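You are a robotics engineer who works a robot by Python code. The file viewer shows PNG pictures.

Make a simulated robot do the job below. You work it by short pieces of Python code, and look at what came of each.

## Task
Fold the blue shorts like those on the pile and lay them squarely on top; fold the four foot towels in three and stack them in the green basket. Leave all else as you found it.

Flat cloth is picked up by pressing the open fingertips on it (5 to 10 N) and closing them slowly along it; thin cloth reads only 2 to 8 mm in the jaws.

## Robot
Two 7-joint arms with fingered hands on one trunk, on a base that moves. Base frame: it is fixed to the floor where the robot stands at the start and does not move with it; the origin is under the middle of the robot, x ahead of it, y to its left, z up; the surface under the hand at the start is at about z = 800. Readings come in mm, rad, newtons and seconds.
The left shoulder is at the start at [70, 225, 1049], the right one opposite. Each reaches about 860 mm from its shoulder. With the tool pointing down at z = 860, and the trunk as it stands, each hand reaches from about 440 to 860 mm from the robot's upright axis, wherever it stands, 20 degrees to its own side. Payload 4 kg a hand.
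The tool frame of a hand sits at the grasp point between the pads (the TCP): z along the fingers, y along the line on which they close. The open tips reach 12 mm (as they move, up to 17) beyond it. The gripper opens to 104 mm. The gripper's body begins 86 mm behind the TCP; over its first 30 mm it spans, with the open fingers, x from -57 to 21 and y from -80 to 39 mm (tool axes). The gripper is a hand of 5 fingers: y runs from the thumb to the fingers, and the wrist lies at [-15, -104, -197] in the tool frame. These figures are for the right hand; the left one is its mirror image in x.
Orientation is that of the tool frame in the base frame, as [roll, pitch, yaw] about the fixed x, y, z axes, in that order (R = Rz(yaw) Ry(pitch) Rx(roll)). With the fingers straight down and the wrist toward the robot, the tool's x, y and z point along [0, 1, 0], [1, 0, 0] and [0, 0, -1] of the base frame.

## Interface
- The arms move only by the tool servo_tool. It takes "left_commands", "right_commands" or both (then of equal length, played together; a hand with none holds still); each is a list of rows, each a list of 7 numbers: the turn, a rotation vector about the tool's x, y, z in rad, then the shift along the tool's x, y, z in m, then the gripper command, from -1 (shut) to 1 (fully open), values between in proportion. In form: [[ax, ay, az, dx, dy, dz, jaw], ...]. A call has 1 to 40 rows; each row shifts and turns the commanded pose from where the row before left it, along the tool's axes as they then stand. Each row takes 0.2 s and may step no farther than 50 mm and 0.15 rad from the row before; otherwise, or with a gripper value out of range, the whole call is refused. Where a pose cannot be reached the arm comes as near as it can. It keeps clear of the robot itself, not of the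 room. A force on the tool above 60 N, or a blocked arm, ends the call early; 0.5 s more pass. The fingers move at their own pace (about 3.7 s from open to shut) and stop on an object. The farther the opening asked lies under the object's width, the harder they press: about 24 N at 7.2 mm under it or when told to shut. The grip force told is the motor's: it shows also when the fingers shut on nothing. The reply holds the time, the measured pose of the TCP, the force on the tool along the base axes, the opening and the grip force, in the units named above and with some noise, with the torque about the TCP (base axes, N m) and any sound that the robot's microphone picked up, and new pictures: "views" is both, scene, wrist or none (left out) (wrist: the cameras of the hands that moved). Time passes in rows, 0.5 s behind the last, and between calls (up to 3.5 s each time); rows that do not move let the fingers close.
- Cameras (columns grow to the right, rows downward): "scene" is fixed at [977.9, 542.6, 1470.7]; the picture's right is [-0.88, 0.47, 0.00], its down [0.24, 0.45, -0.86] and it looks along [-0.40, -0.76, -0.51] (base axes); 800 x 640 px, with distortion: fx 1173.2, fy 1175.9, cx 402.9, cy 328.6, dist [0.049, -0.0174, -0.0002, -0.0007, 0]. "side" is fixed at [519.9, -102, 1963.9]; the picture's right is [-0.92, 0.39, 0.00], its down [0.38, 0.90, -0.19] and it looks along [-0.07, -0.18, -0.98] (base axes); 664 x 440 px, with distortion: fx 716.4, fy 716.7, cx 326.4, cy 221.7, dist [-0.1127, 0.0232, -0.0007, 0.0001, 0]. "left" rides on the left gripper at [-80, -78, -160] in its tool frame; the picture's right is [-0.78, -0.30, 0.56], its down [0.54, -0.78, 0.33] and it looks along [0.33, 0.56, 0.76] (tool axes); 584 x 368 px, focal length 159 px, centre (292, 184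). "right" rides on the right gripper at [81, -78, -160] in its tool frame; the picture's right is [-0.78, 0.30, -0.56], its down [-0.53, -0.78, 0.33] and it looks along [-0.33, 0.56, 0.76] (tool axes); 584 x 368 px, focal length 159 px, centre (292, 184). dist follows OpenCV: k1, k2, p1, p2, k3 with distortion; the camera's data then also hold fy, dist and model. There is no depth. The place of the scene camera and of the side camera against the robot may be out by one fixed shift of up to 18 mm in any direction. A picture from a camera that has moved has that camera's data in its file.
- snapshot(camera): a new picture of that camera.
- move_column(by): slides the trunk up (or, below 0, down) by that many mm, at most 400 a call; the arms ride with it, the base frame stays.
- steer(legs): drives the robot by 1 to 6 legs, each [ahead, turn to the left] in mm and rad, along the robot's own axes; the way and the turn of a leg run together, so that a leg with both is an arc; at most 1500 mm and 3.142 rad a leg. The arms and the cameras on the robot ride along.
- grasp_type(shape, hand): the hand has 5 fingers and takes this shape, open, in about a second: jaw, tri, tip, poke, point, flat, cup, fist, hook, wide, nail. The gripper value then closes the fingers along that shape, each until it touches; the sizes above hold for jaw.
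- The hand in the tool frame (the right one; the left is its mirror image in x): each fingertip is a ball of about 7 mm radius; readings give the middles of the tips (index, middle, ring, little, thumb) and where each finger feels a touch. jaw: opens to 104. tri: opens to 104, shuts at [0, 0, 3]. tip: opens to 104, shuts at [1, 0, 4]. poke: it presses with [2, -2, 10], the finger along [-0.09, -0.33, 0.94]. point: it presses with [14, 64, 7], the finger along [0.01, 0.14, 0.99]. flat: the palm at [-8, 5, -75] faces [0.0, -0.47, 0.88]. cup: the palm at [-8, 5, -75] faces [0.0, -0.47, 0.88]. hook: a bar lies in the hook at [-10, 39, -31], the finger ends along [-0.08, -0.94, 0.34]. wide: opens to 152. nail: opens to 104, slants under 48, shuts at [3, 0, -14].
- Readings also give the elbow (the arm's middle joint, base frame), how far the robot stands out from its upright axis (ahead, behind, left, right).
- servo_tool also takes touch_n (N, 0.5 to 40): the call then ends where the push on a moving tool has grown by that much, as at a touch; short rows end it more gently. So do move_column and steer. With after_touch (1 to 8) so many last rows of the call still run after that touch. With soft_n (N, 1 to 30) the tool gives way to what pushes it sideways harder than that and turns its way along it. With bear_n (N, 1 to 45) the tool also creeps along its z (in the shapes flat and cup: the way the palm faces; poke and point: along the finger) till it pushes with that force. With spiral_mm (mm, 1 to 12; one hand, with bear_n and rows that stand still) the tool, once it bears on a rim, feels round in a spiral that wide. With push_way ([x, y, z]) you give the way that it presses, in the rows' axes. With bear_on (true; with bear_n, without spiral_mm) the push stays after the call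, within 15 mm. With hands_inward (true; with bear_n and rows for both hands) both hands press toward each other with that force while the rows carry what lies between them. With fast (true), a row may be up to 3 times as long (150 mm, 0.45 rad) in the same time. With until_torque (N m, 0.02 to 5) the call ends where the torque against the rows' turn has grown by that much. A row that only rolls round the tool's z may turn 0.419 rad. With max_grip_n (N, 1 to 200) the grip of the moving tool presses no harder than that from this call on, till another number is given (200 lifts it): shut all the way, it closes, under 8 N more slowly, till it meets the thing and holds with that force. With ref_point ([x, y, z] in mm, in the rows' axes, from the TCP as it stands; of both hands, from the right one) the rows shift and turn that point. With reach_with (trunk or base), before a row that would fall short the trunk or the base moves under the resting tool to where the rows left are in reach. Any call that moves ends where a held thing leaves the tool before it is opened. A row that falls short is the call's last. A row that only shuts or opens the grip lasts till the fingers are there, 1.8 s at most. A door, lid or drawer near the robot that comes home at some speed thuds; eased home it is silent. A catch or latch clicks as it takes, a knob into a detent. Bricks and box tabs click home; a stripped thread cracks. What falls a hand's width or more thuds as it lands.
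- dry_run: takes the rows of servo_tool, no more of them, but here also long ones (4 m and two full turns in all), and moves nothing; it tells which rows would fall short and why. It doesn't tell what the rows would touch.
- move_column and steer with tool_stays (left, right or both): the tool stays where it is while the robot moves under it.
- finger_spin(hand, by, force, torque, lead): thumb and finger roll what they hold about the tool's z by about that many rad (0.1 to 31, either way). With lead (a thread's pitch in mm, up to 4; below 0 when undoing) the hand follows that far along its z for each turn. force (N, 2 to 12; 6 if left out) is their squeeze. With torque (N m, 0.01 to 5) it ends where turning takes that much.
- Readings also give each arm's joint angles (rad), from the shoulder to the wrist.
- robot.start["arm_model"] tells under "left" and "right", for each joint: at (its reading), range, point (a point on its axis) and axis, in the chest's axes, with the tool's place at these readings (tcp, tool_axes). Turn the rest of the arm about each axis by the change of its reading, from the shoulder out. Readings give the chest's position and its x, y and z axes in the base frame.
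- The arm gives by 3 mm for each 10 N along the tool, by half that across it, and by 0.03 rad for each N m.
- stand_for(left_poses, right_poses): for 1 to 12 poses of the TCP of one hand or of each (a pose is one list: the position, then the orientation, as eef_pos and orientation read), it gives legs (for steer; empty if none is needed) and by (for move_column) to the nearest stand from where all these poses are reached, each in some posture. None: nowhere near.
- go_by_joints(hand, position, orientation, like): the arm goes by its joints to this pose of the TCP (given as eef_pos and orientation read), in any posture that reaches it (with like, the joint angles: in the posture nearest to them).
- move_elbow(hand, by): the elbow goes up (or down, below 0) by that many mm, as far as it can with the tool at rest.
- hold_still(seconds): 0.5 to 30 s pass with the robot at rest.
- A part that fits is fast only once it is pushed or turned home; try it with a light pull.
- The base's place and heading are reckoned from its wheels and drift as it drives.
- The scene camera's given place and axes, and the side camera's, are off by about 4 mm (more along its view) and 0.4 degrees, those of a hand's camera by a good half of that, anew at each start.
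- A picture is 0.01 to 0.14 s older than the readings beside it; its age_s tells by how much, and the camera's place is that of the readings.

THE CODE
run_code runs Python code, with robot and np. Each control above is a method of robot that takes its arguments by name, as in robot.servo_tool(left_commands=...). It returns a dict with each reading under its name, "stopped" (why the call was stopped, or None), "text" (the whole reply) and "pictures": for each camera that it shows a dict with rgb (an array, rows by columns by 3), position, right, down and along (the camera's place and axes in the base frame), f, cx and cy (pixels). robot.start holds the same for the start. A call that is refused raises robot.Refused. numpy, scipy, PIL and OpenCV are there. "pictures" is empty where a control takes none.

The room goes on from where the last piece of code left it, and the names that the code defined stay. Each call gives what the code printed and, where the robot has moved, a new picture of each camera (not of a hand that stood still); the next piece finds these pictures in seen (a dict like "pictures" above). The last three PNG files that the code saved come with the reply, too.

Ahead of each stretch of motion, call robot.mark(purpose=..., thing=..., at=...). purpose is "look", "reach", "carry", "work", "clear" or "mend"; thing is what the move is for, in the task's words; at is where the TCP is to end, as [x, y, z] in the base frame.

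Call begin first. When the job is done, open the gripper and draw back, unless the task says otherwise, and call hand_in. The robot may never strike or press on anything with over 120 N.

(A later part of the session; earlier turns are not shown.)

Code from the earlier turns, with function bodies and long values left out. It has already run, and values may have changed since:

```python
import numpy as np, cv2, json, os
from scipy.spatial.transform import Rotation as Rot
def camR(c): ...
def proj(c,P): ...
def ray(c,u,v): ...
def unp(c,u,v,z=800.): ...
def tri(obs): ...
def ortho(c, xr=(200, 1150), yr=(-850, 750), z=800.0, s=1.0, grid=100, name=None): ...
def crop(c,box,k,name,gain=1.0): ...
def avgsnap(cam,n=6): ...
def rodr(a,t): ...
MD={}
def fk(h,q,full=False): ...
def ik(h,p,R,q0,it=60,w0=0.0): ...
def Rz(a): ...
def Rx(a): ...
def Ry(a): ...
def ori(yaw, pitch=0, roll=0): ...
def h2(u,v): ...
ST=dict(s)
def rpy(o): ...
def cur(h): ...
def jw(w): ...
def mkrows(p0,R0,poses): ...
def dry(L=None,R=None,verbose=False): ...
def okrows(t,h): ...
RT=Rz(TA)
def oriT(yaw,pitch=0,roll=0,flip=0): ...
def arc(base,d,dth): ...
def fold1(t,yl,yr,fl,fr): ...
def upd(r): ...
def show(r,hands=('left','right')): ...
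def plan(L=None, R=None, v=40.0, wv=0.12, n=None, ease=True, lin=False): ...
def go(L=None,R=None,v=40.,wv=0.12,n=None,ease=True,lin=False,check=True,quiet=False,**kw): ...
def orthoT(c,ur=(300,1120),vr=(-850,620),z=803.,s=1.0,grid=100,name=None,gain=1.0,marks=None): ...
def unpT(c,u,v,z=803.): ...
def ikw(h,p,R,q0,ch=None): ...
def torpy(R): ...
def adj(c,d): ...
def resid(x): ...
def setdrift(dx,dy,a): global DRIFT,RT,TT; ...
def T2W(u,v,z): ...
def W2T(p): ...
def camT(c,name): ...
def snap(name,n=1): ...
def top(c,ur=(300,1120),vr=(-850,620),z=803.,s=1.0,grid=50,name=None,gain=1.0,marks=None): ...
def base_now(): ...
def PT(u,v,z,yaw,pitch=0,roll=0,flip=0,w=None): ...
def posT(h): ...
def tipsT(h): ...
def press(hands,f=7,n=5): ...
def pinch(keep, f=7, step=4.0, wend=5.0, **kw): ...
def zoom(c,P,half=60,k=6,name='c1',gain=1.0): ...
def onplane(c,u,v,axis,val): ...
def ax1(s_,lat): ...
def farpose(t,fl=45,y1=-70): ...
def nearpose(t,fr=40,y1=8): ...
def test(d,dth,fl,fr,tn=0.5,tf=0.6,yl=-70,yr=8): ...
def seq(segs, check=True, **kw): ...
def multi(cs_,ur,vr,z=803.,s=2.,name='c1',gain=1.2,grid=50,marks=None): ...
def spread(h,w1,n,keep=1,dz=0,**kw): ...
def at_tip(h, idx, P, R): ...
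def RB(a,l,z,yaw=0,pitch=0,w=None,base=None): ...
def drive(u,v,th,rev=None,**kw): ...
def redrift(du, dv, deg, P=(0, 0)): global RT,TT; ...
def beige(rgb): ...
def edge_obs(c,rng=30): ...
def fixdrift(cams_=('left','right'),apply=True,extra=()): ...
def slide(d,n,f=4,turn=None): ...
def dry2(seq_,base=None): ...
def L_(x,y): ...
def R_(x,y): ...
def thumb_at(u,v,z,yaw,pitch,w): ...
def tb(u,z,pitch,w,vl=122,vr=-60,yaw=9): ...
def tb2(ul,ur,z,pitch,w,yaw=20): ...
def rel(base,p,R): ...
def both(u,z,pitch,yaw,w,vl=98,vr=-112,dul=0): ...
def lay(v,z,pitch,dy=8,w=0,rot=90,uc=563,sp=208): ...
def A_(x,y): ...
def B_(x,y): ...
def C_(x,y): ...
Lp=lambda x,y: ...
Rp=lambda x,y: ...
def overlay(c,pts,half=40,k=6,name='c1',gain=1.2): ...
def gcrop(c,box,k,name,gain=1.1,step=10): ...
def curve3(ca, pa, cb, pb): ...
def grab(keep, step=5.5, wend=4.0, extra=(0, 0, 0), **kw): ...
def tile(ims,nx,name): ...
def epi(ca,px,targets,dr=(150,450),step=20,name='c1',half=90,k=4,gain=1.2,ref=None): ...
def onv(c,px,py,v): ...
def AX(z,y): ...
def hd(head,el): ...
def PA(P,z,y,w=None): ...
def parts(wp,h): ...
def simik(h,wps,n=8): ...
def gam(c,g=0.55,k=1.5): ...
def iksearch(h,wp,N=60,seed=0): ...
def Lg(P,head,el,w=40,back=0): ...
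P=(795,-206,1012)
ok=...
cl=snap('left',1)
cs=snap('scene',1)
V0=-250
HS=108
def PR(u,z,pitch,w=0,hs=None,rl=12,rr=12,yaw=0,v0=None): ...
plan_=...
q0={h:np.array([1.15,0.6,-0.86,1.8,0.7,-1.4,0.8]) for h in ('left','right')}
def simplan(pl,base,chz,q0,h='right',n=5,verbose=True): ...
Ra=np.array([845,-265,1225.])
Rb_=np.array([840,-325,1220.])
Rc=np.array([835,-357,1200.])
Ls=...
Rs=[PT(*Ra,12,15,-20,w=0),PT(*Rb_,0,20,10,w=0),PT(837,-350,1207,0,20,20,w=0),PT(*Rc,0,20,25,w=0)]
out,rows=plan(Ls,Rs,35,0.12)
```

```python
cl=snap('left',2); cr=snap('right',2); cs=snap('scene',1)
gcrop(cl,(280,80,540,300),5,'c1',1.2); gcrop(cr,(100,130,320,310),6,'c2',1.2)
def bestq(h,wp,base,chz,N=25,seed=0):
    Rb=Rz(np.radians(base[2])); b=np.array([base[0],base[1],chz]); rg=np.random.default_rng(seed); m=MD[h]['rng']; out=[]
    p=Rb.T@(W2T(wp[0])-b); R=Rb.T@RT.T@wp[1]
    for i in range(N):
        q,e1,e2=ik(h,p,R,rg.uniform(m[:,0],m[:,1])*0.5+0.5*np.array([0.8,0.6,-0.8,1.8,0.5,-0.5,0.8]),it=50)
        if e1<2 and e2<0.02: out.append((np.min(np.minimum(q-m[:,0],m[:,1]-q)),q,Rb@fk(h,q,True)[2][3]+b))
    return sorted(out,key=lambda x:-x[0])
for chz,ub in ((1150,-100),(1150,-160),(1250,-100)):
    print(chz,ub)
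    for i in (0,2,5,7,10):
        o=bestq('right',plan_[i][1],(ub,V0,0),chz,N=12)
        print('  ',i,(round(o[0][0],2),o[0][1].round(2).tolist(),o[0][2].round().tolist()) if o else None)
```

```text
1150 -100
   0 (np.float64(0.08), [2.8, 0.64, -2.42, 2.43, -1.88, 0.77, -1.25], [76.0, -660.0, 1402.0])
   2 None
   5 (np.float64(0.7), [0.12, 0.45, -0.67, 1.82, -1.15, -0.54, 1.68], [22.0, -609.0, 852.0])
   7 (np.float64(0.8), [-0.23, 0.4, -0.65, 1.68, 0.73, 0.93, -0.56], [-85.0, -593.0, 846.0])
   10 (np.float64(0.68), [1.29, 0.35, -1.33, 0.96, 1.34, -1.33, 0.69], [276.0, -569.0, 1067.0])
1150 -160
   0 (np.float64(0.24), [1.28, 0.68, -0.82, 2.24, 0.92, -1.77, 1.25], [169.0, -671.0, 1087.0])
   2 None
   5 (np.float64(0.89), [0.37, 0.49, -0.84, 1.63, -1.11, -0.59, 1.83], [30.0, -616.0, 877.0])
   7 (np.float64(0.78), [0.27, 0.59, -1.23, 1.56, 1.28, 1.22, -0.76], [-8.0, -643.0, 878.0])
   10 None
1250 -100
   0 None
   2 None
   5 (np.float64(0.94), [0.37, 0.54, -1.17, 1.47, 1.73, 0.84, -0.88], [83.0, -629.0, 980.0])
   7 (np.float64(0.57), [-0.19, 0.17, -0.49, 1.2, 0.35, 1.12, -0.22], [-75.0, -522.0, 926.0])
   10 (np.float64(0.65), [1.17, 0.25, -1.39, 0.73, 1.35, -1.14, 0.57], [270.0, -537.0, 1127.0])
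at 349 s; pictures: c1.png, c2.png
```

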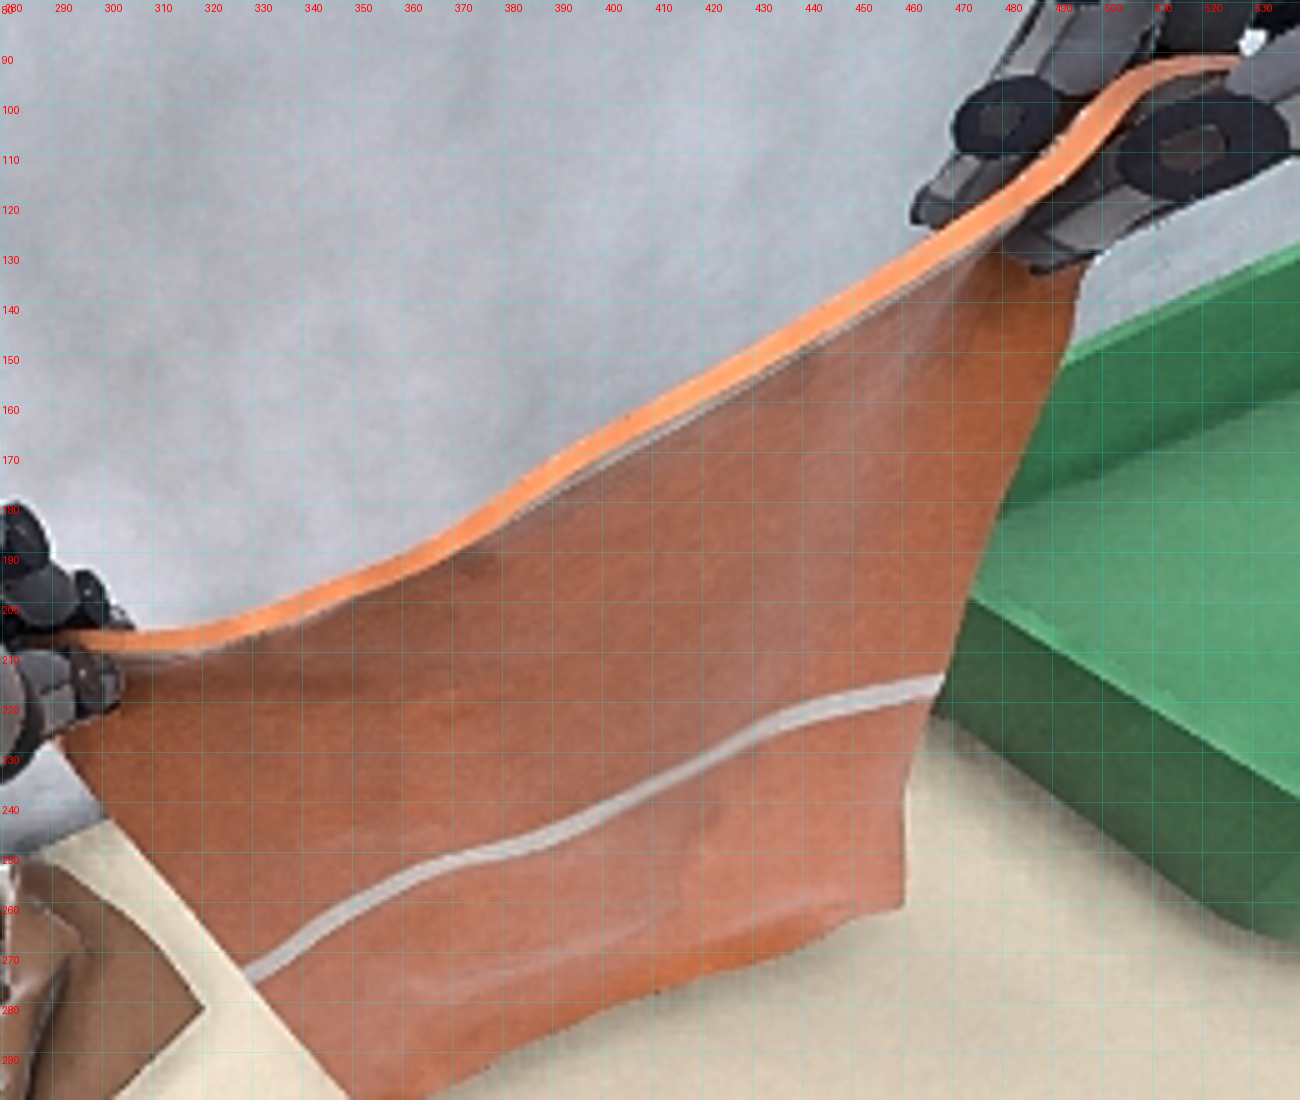

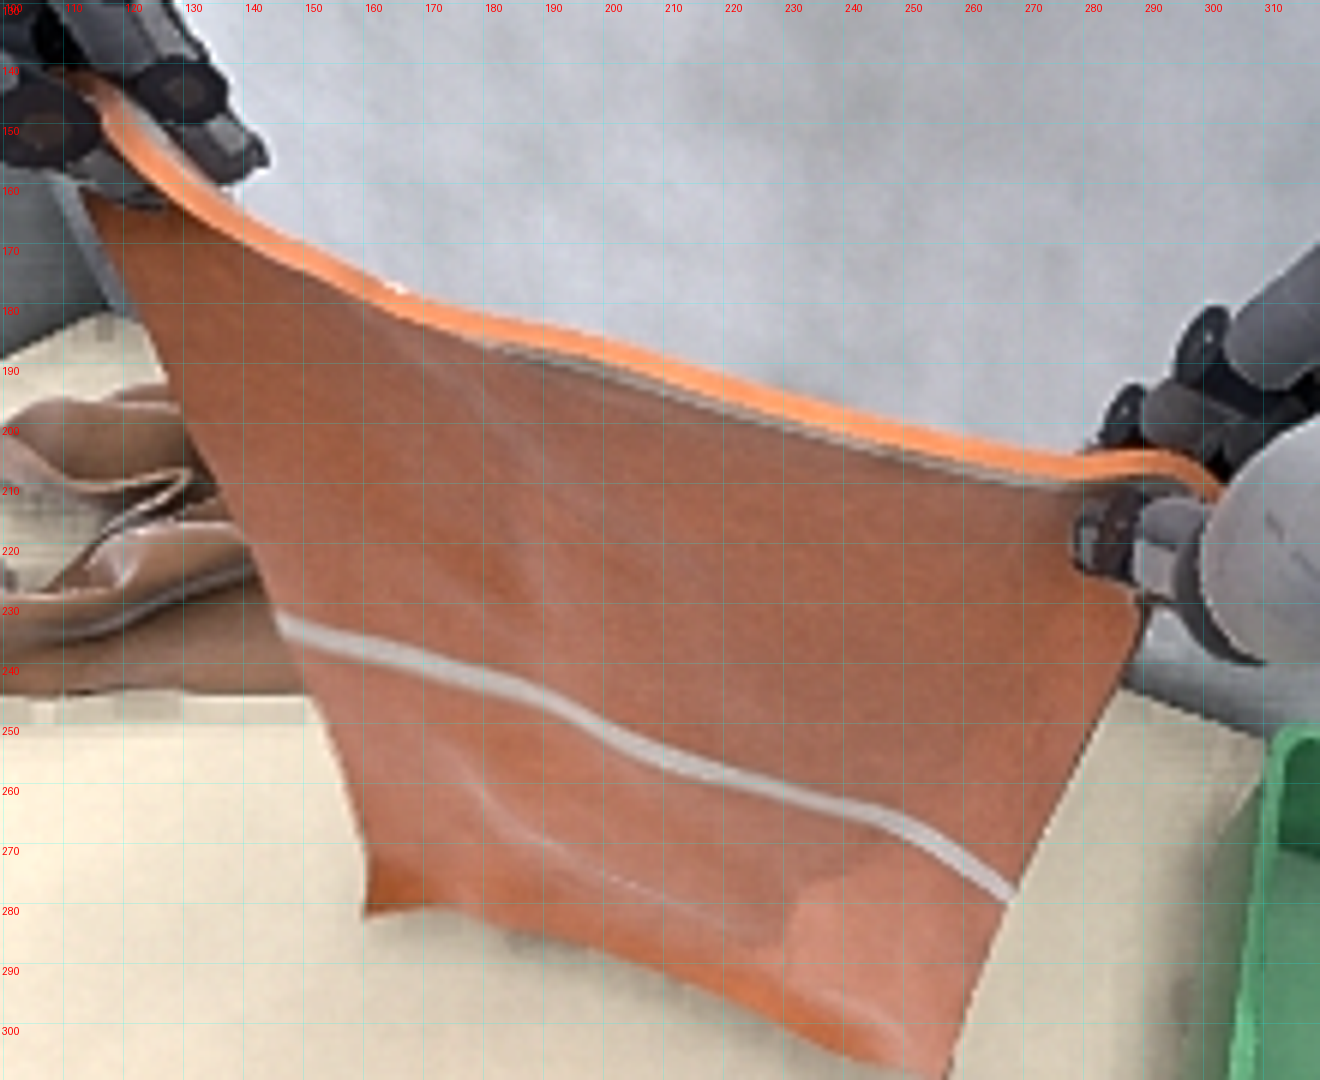

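```python
HS=108.5
robot.mark(purpose='carry',thing='orange foot towel',at=T2W(335,-362,1085).round().tolist())
b=base_now(); r=upd(robot.steer(legs=[[-(b[0]+150),0]])); print(base_now()); show(r)
```

```text
(np.float64(-149.0), np.float64(-254.3), np.float64(-0.57))
t=352.1 stopped=None
 left: T[448.1, -145.0, 1200.3] F=[-2.5, -1.2, 0.9] w=0.0 g=24.0 elbowT=[164.0, 193.0, 1300.0]
 right: T[448.6, -358.0, 1201.0] F=[-0.8, -1.1, 0.3] w=0.0 g=23.7 elbowT=[126.0, -652.0, 1154.0]
at 352 s; pictures: scene, right, left, side
```

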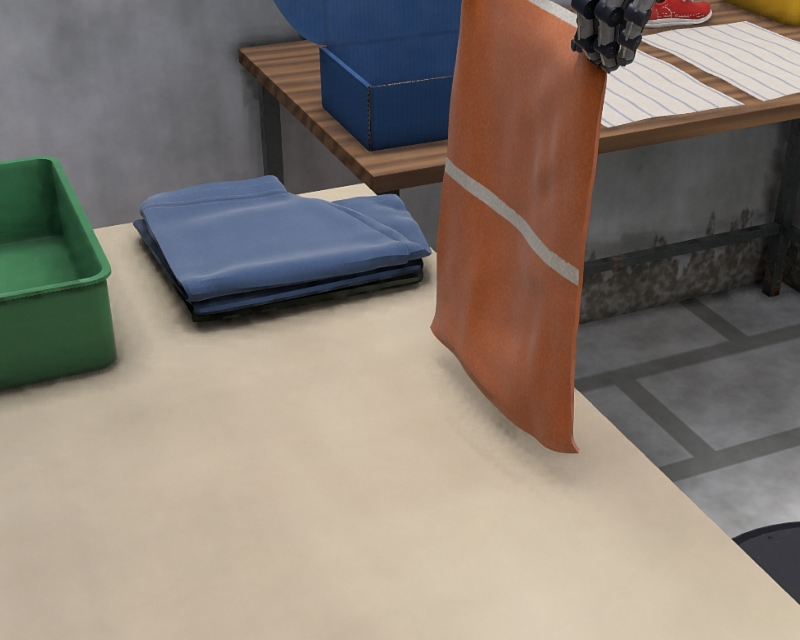

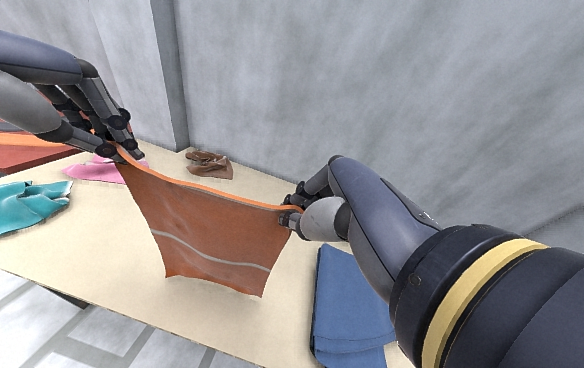

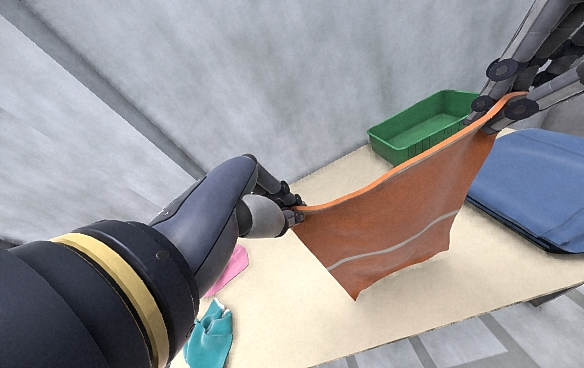

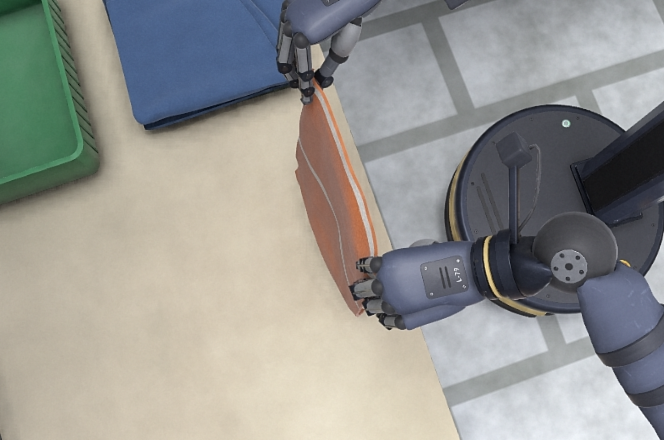

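```python
fixdrift(apply=False)
cs=snap('scene',1); cd=snap('side',1)
overlay(cd,[tipsT('left')[0],tipsT('right')[0],tipsT('right')[4]],half=20,k=10)
V0=-251
plan_=[PR(335,1085,5),PR(480,990,5),PR(600,915,8),PR(560,885,30),PR(479,825,55),PR(320,835,70,30),PR(346,800,80,30),PR(380,880,50),PR(450,915,15),PR(540,832,-20),PR(420,826,0,50),PR(350,805,80,40),PR(350,1000,40)]
for dz in (-150,-190,-230):
    print(dz,dry2(plan_,base=(*base_now(),dz)))
```

```text
drift [ 0.72 -8.52  1.06] {0: (44, 0.4), 1: (46, 5.0), 2: (13, 0.7), 3: (13, 1.6), 4: (2, -1.1), 5: (3, 13.8)}
-150 every row is in reach
-190 every row is in reach
-230 every row is in reach
at 356 s; pictures: scene, side, c1.png
```

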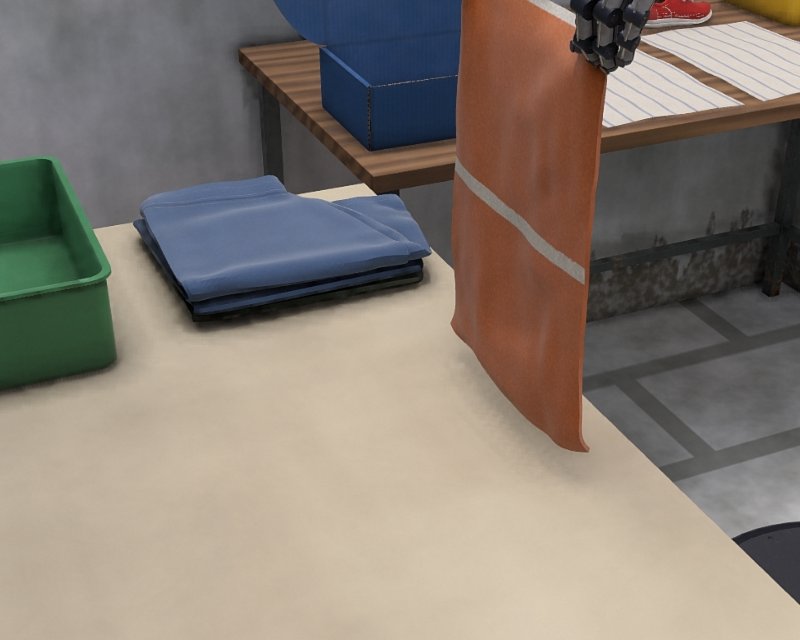

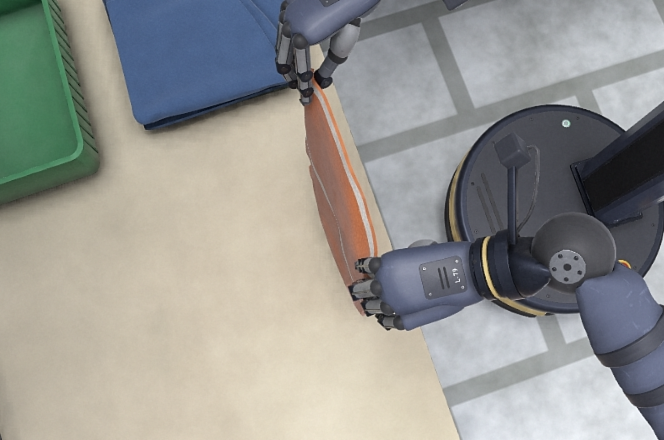

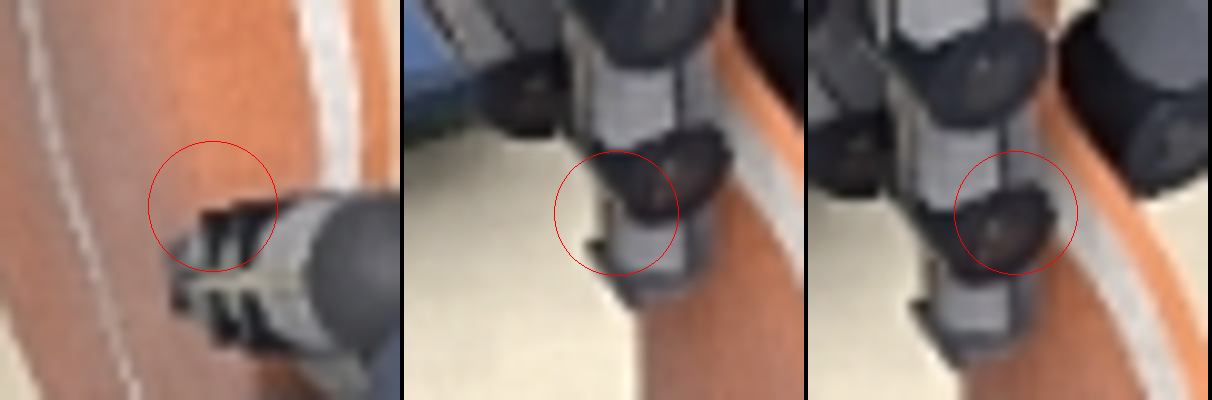

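```python
fixdrift(); print(base_now(),posT('left'),posT('right'))
V0=round((posT('left')[1]+posT('right')[1])/2); print(V0)
a=PR(332,1240,8)
go(L=[a[0]],R=[a[1]],v=22)
r=upd(robot.move_column(by=-190)); show(r)
```

```text
drift [ 0.73 -8.46  1.05] {0: (45, 0.4), 1: (46, 5.3), 2: (13, 0.6), 3: (14, 1.8), 4: (2, -1.0), 5: (3, 13.4)}
(np.float64(-149.5), np.float64(-232.1), np.float64(-1.62)) [ 449.56631005 -133.75271356 1200.3       ] [ 446.1974378  -346.75060252 1201.        ]
-240
rows 8, wall 13s; err {'left': [14.3, 11.1, -0.6], 'right': [14.7, 11.2, -0.4]}
t=358.5 stopped=None
 left: T[332.6, -131.8, 1239.4] F=[-0.7, -1.8, -0.4] w=0.0 g=23.9 elbowT=[163.0, 223.0, 1334.0]
 right: T[333.0, -348.6, 1239.6] F=[-1.8, -0.6, -1.0] w=0.0 g=24.3 elbowT=[158.0, -638.0, 1213.0]
  left joints allow a turn about the tool's z of: [4.189, -1.571]
  right joints allow a turn about the tool's z of: [2.269, -4.189]
t=361.4 stopped=None
 left: T[332.9, -131.3, 1049.9] F=[-2.2, -0.3, 1.5] w=0.0 g=24.3 elbowT=[162.0, 224.0, 1146.0]
 right: T[333.1, -348.8, 1050.4] F=[0.0, 1.0, -0.7] w=0.0 g=24.3 elbowT=[158.0, -640.0, 1024.0]
at 361 s; pictures: scene, right, left, side
```

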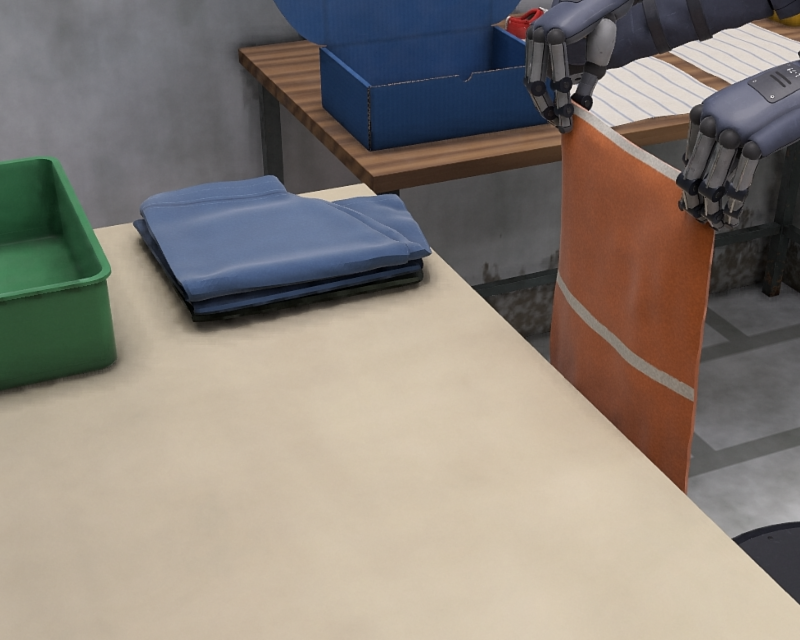

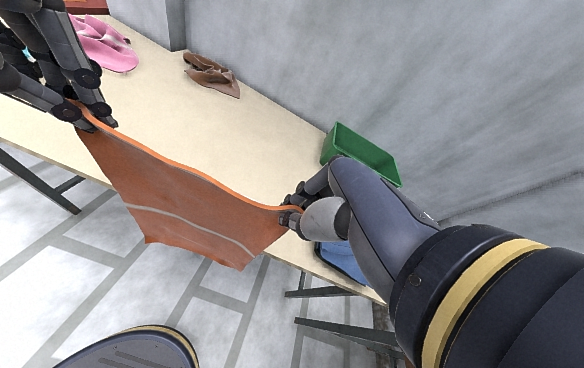

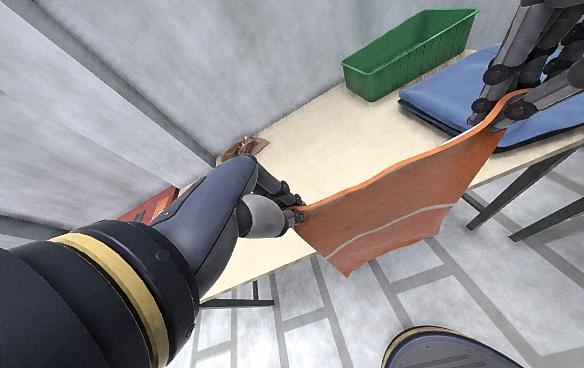

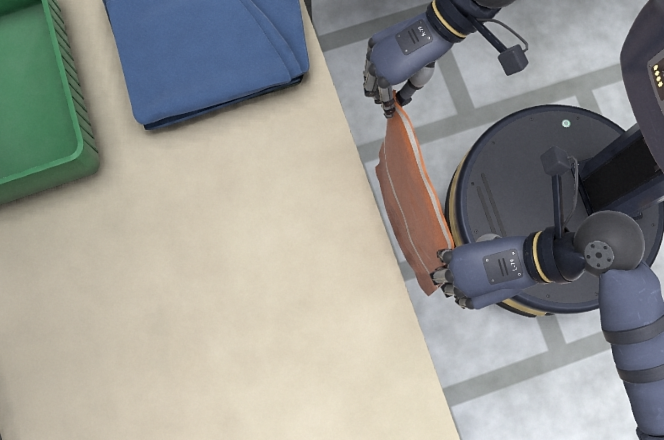

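```python
cs=snap('scene',1)
for v in (-120,-112,-105): print(onv(cs,588,451,v).round())
for v in (-375,-365): print(onv(cs,452,324,v).round())
robot.mark(purpose='work',thing='orange foot towel',at=T2W(600,V0-HS,900).round().tolist())
W_=[PR(420,985,6),PR(510,925,8),PR(570,900,8)]
go(L=[a for a,b in W_],R=[b for a,b in W_],v=25)
cs=snap('scene',1); cd=snap('side',1); cl=snap('left',1); cr=snap('right',1)
```

```text
[ 430. -120.  830.]
[ 435. -112.  837.]
[ 440. -105.  843.]
[ 446. -375.  831.]
[ 451. -365.  837.]
rows 14, wall 20s; err {'left': [13.6, 11.7, -1.9], 'right': [13.3, 10.6, -1.3]}
t=366.2 stopped=None
 left: T[569.9, -131.1, 898.1] F=[-2.2, -1.6, 0.4] w=0.0 g=24.0 elbowT=[214.0, 137.0, 1080.0]
 right: T[569.7, -349.3, 898.7] F=[-0.3, 0.1, 0.2] w=0.0 g=23.6 elbowT=[184.0, -565.0, 998.0]
  left joints allow a turn about the tool's z of: [1.571, -1.571]
  right joints allow a turn about the tool's z of: [1.571, -1.396]
at 367 s; pictures: scene, right, left, side
```

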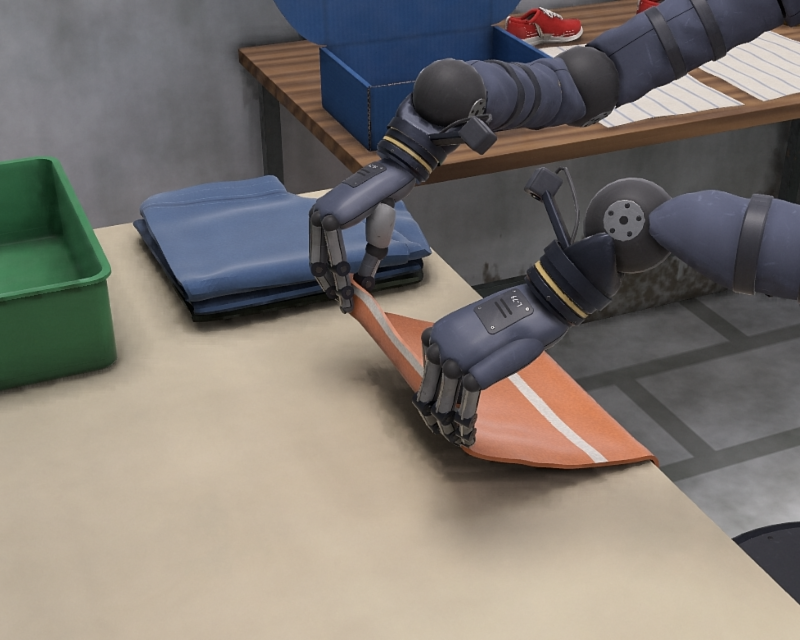

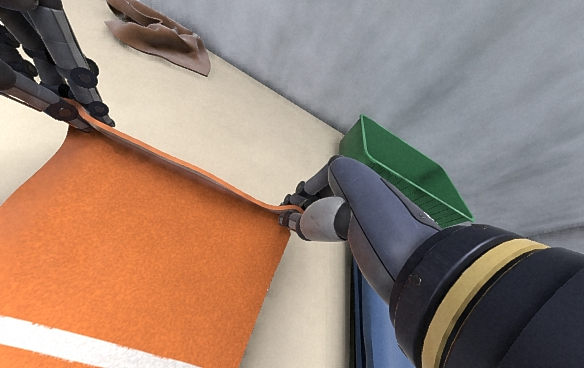

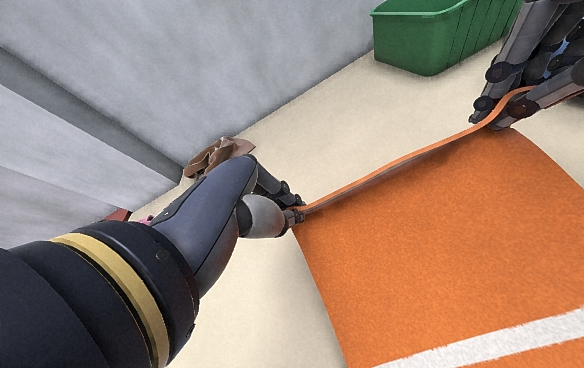

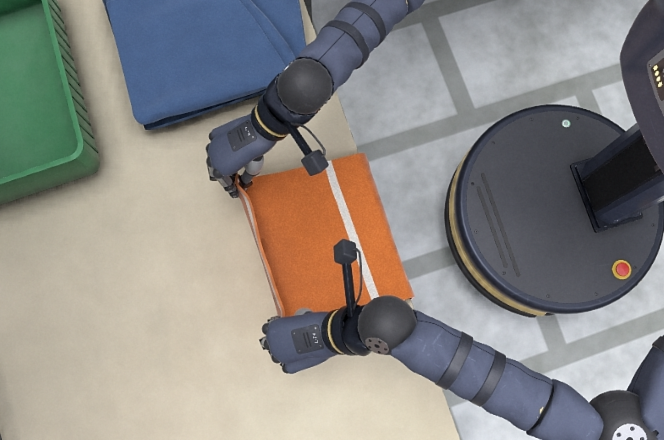

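```python
W_=[PR(636,900,10)]
go(L=[a for a,b in W_],R=[b for a,b in W_],v=18)
cs=snap('scene',2); cd=snap('side',2)
multi([cd,cs],(280,680),(-420,-60),z=804,s=2,name='c1',gain=1.1)
```

```text
rows 6, wall 10s; err {'left': [13.5, 11.8, 0.4], 'right': [14.3, 11.4, 0.0]}
t=369.2 stopped=None
 left: T[635.8, -131.0, 900.4] F=[-1.8, 0.7, 2.5] w=0.0 g=24.2 elbowT=[235.0, 87.0, 1082.0]
 right: T[636.7, -348.5, 900.0] F=[-0.8, 1.5, -1.2] w=0.0 g=24.0 elbowT=[214.0, -517.0, 1030.0]
  left joints allow a turn about the tool's z of: [0.349, -1.047]
  right joints allow a turn about the tool's z of: [0.873, -0.698]
at 370 s; pictures: scene, right, left, side, c1.png
```

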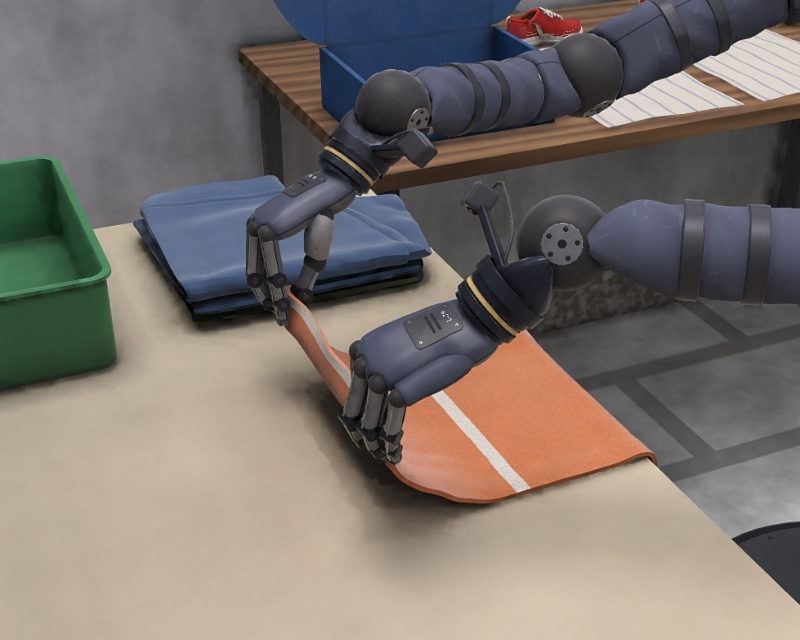

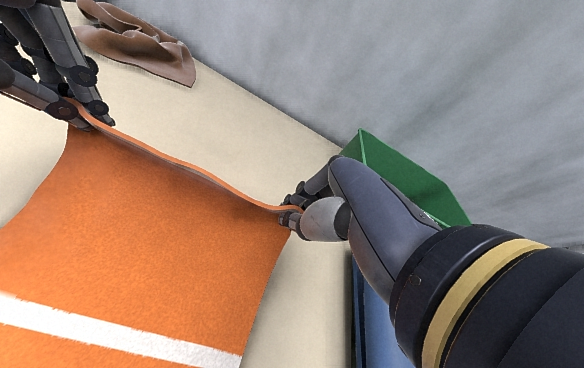

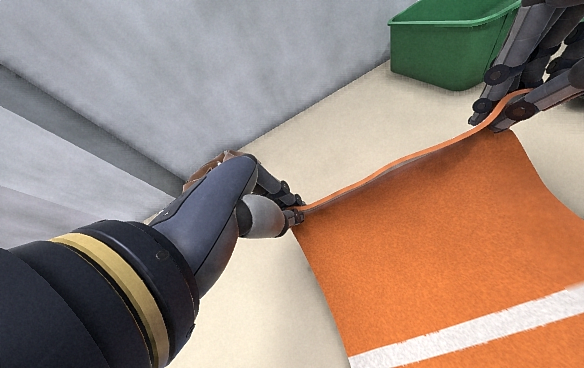

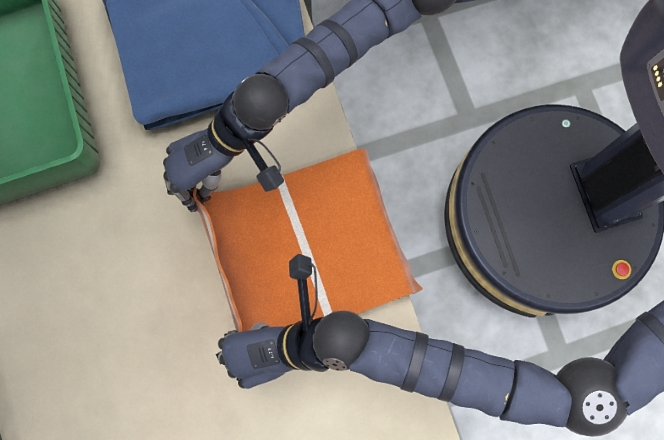

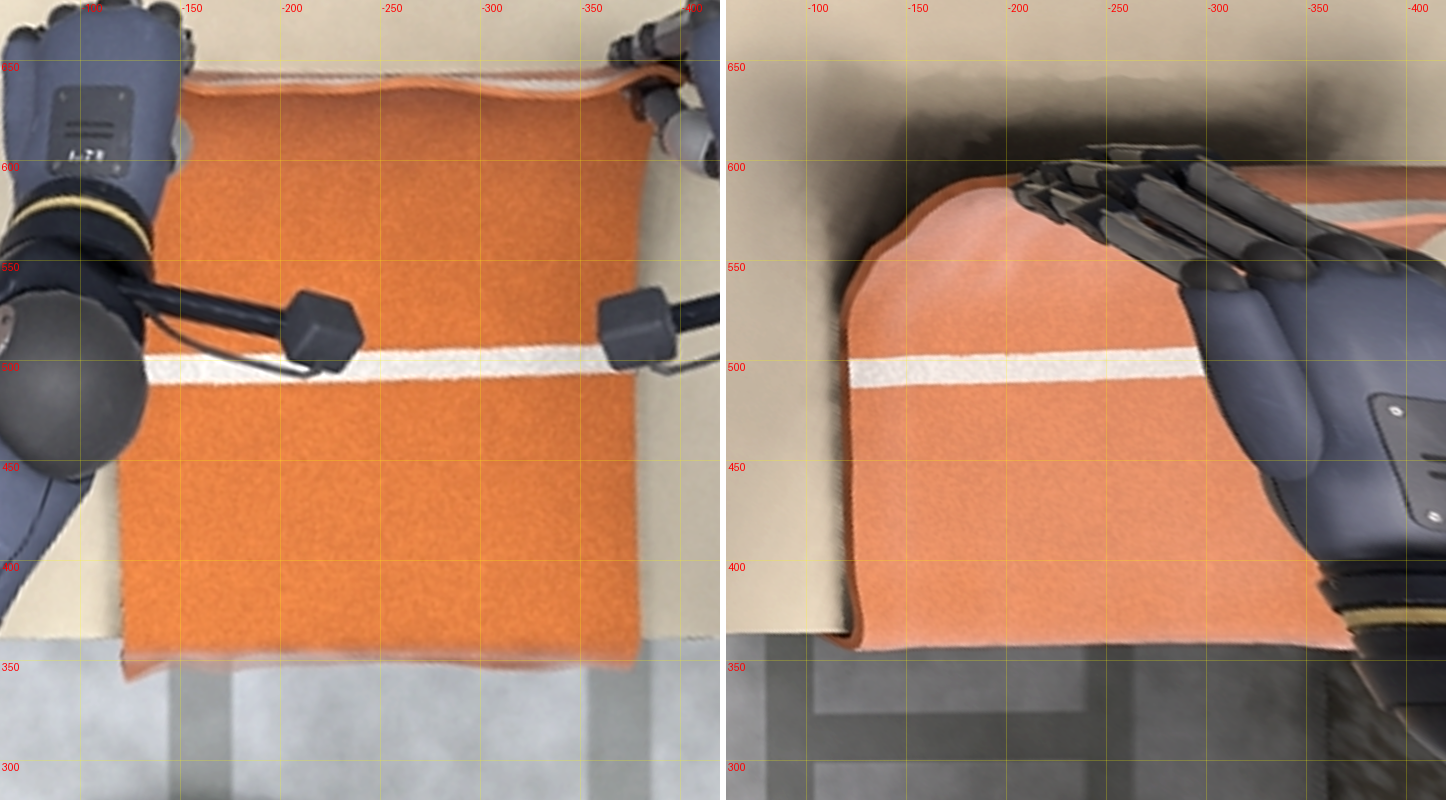

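```python
print(onv(cs,585,277,-116).round(), onv(cs,588,451,-116).round(), onv(cs,456,165,-372).round(),onv(cs,452,324,-372).round())
gcrop(cs,(610,420,690,490),10,'c1',1.2); gcrop(cd,(345,140,435,305),6,'c2',1.1)
epi(cd,(422.5,289),[cs],(1150,1230),step=10,name='c3',half=40,k=9)
```

```text
[ 452. -116. 1014.] [ 433. -116.  833.] [ 447. -372. 1015.] [ 447. -372.  833.]
1150 [ 341. -120.  833.] 
1160 [ 339. -121.  823.] 
1170 [ 338. -121.  813.] 
1180 [ 336. -122.  803.] 
1190 [ 335. -123.  794.] 
1200 [ 333. -123.  784.] 
1210 [ 331. -124.  774.] 
1220 [ 330. -124.  764.] 
1230 [ 328. -125.  754.]
at 370 s; pictures: c1.png, c2.png, c3.png
```

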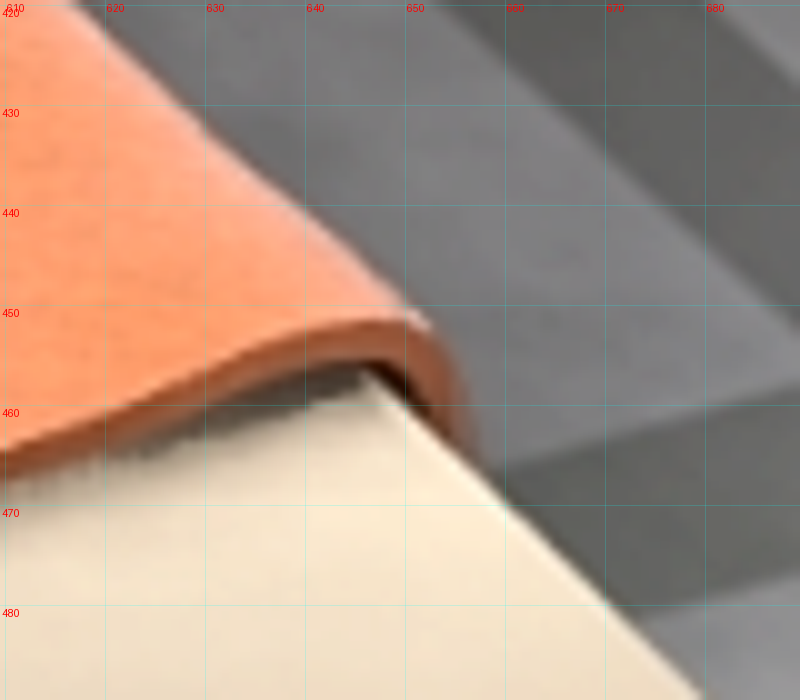

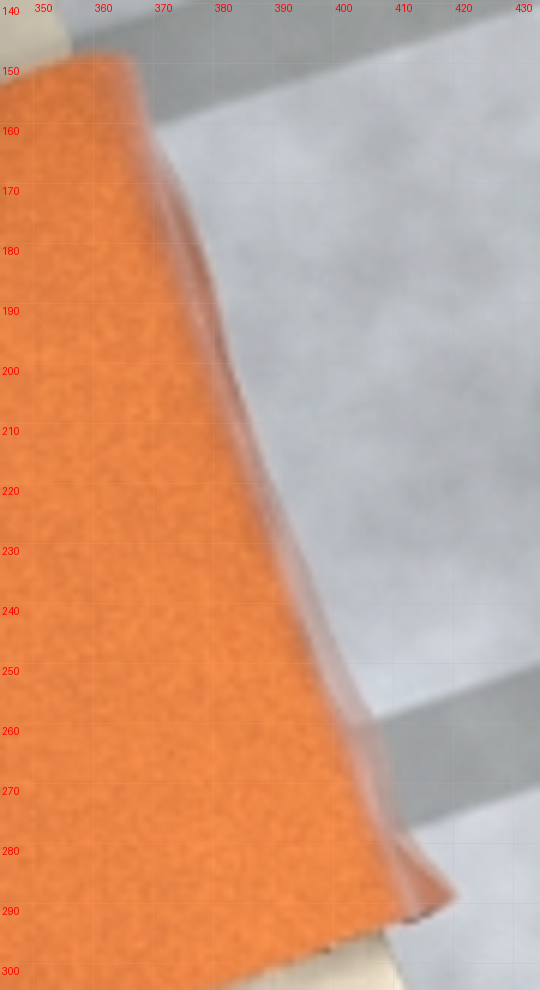

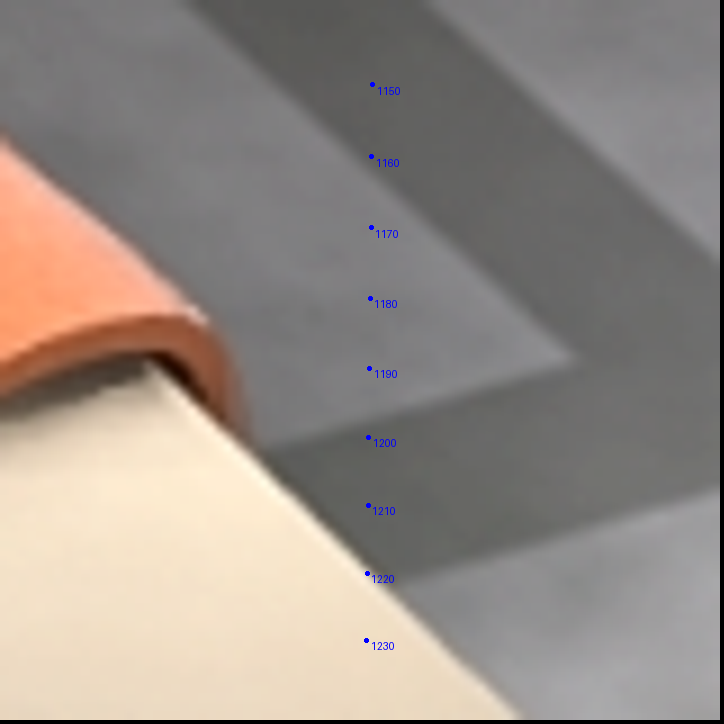

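```python
W_=[PR(652,900,12)]
go(L=[a for a,b in W_],R=[b for a,b in W_],v=10,n=3)
cs=snap('scene',2); cd=snap('side',2)
multi([cd,cs],(300,560),(-420,-60),z=804,s=2,name='c1',gain=1.1)
gcrop(cs,(610,420,690,490),8,'c2',1.2)
```

```text
rows 3, wall 7s; err {'left': [13.3, 10.8, 0.8], 'right': [13.1, 10.8, 0.3]}
t=371.8 stopped=None
 left: T[651.6, -132.1, 900.8] F=[-2.6, -2.4, -0.2] w=0.0 g=24.5 elbowT=[238.0, 74.0, 1082.0]
 right: T[651.4, -349.0, 900.3] F=[-0.7, 0.7, 0.1] w=0.0 g=23.9 elbowT=[219.0, -509.0, 1035.0]
  left joints allow a turn about the tool's z of: [0.349, -1.047]
  right joints allow a turn about the tool's z of: [0.873, -0.524]
at 372 s; pictures: scene, right, left, side, c1.png, c2.png
```

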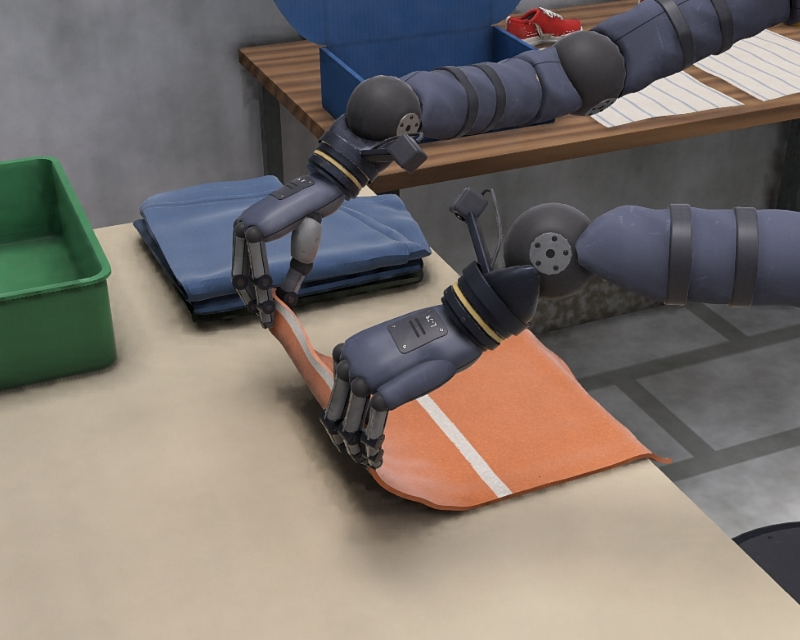

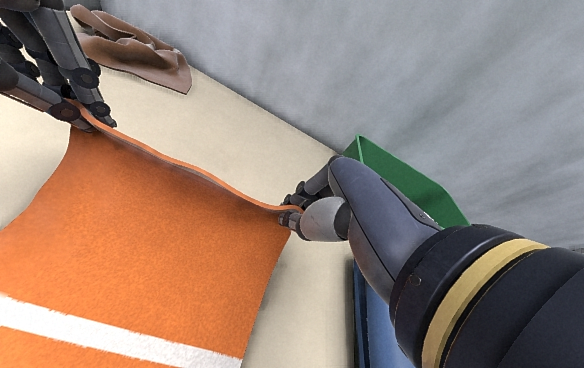

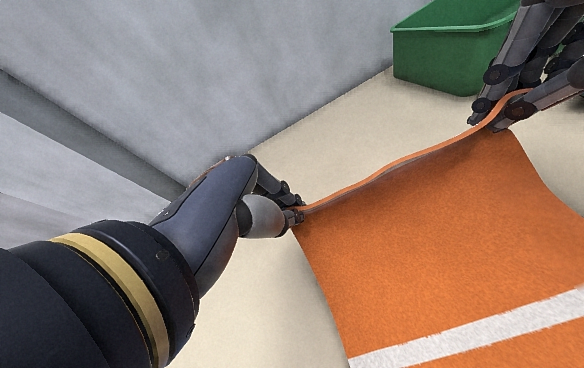

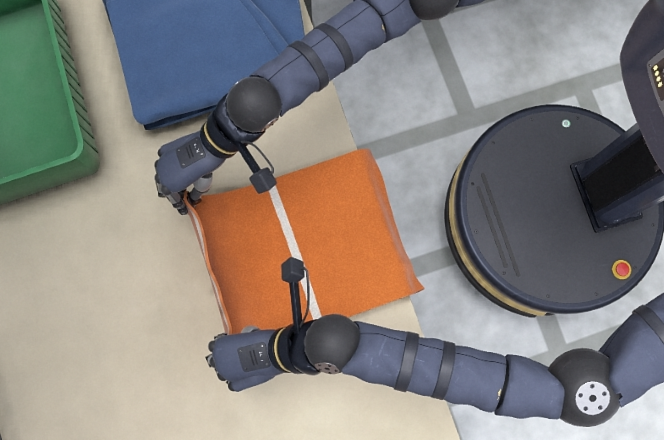

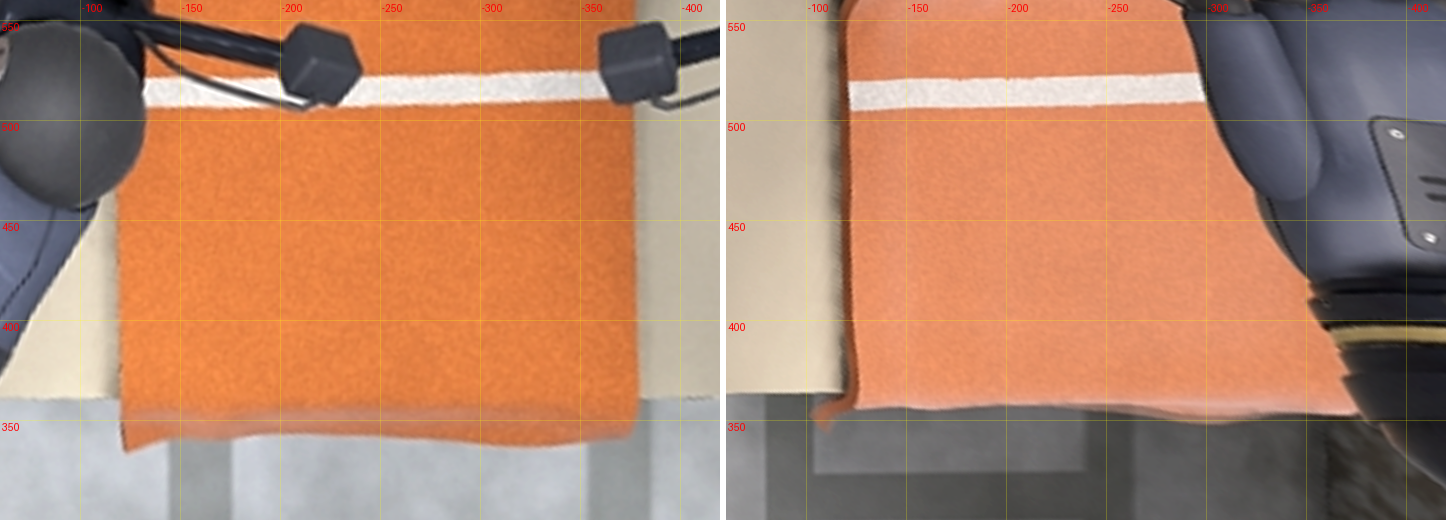

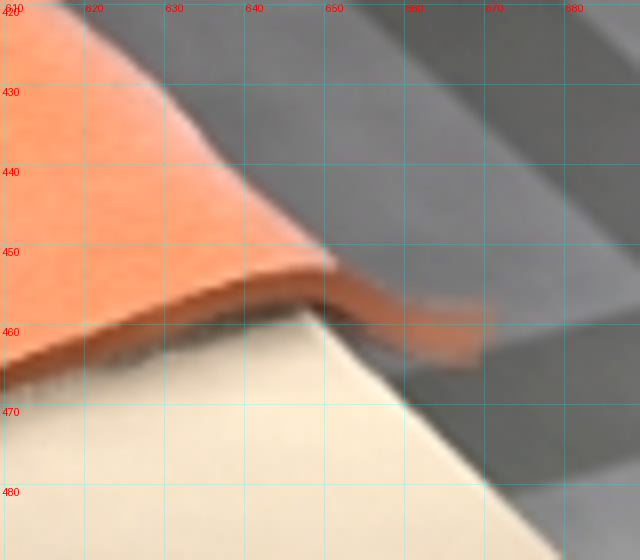

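```python
W_=[PR(620,902,20),PR(575,894,30),PR(530,866,40),PR(494,824,47)]
robot.mark(purpose='work',thing='orange foot towel',at=W_[-1][1][0].round().tolist())
go(L=[a for a,b in W_],R=[b for a,b in W_],v=20)
cs=snap('scene',2); cd=snap('side',2); cl=snap('left',1); cr=snap('right',1)
multi([cd,cs],(300,660),(-420,-60),z=810,s=2,name='c1',gain=1.1)
```

```text
rows 12, wall 24s; err {'left': [13.5, 11.3, -0.7], 'right': [13.8, 11.5, -0.4]}
t=375.5 stopped=None
 left: T[493.8, -131.6, 823.3] F=[-2.7, 0.9, 3.3] w=0.0 g=23.9 elbowT=[106.0, 170.0, 943.0]
 right: T[494.2, -348.3, 823.6] F=[-0.7, 0.3, 0.9] w=0.0 g=24.2 elbowT=[14.0, -559.0, 857.0]
  left joints allow a turn about the tool's z of: [5.411, -2.793]
  right joints allow a turn about the tool's z of: [0.698, -5.411]
at 376 s; pictures: scene, right, left, side, c1.png
```

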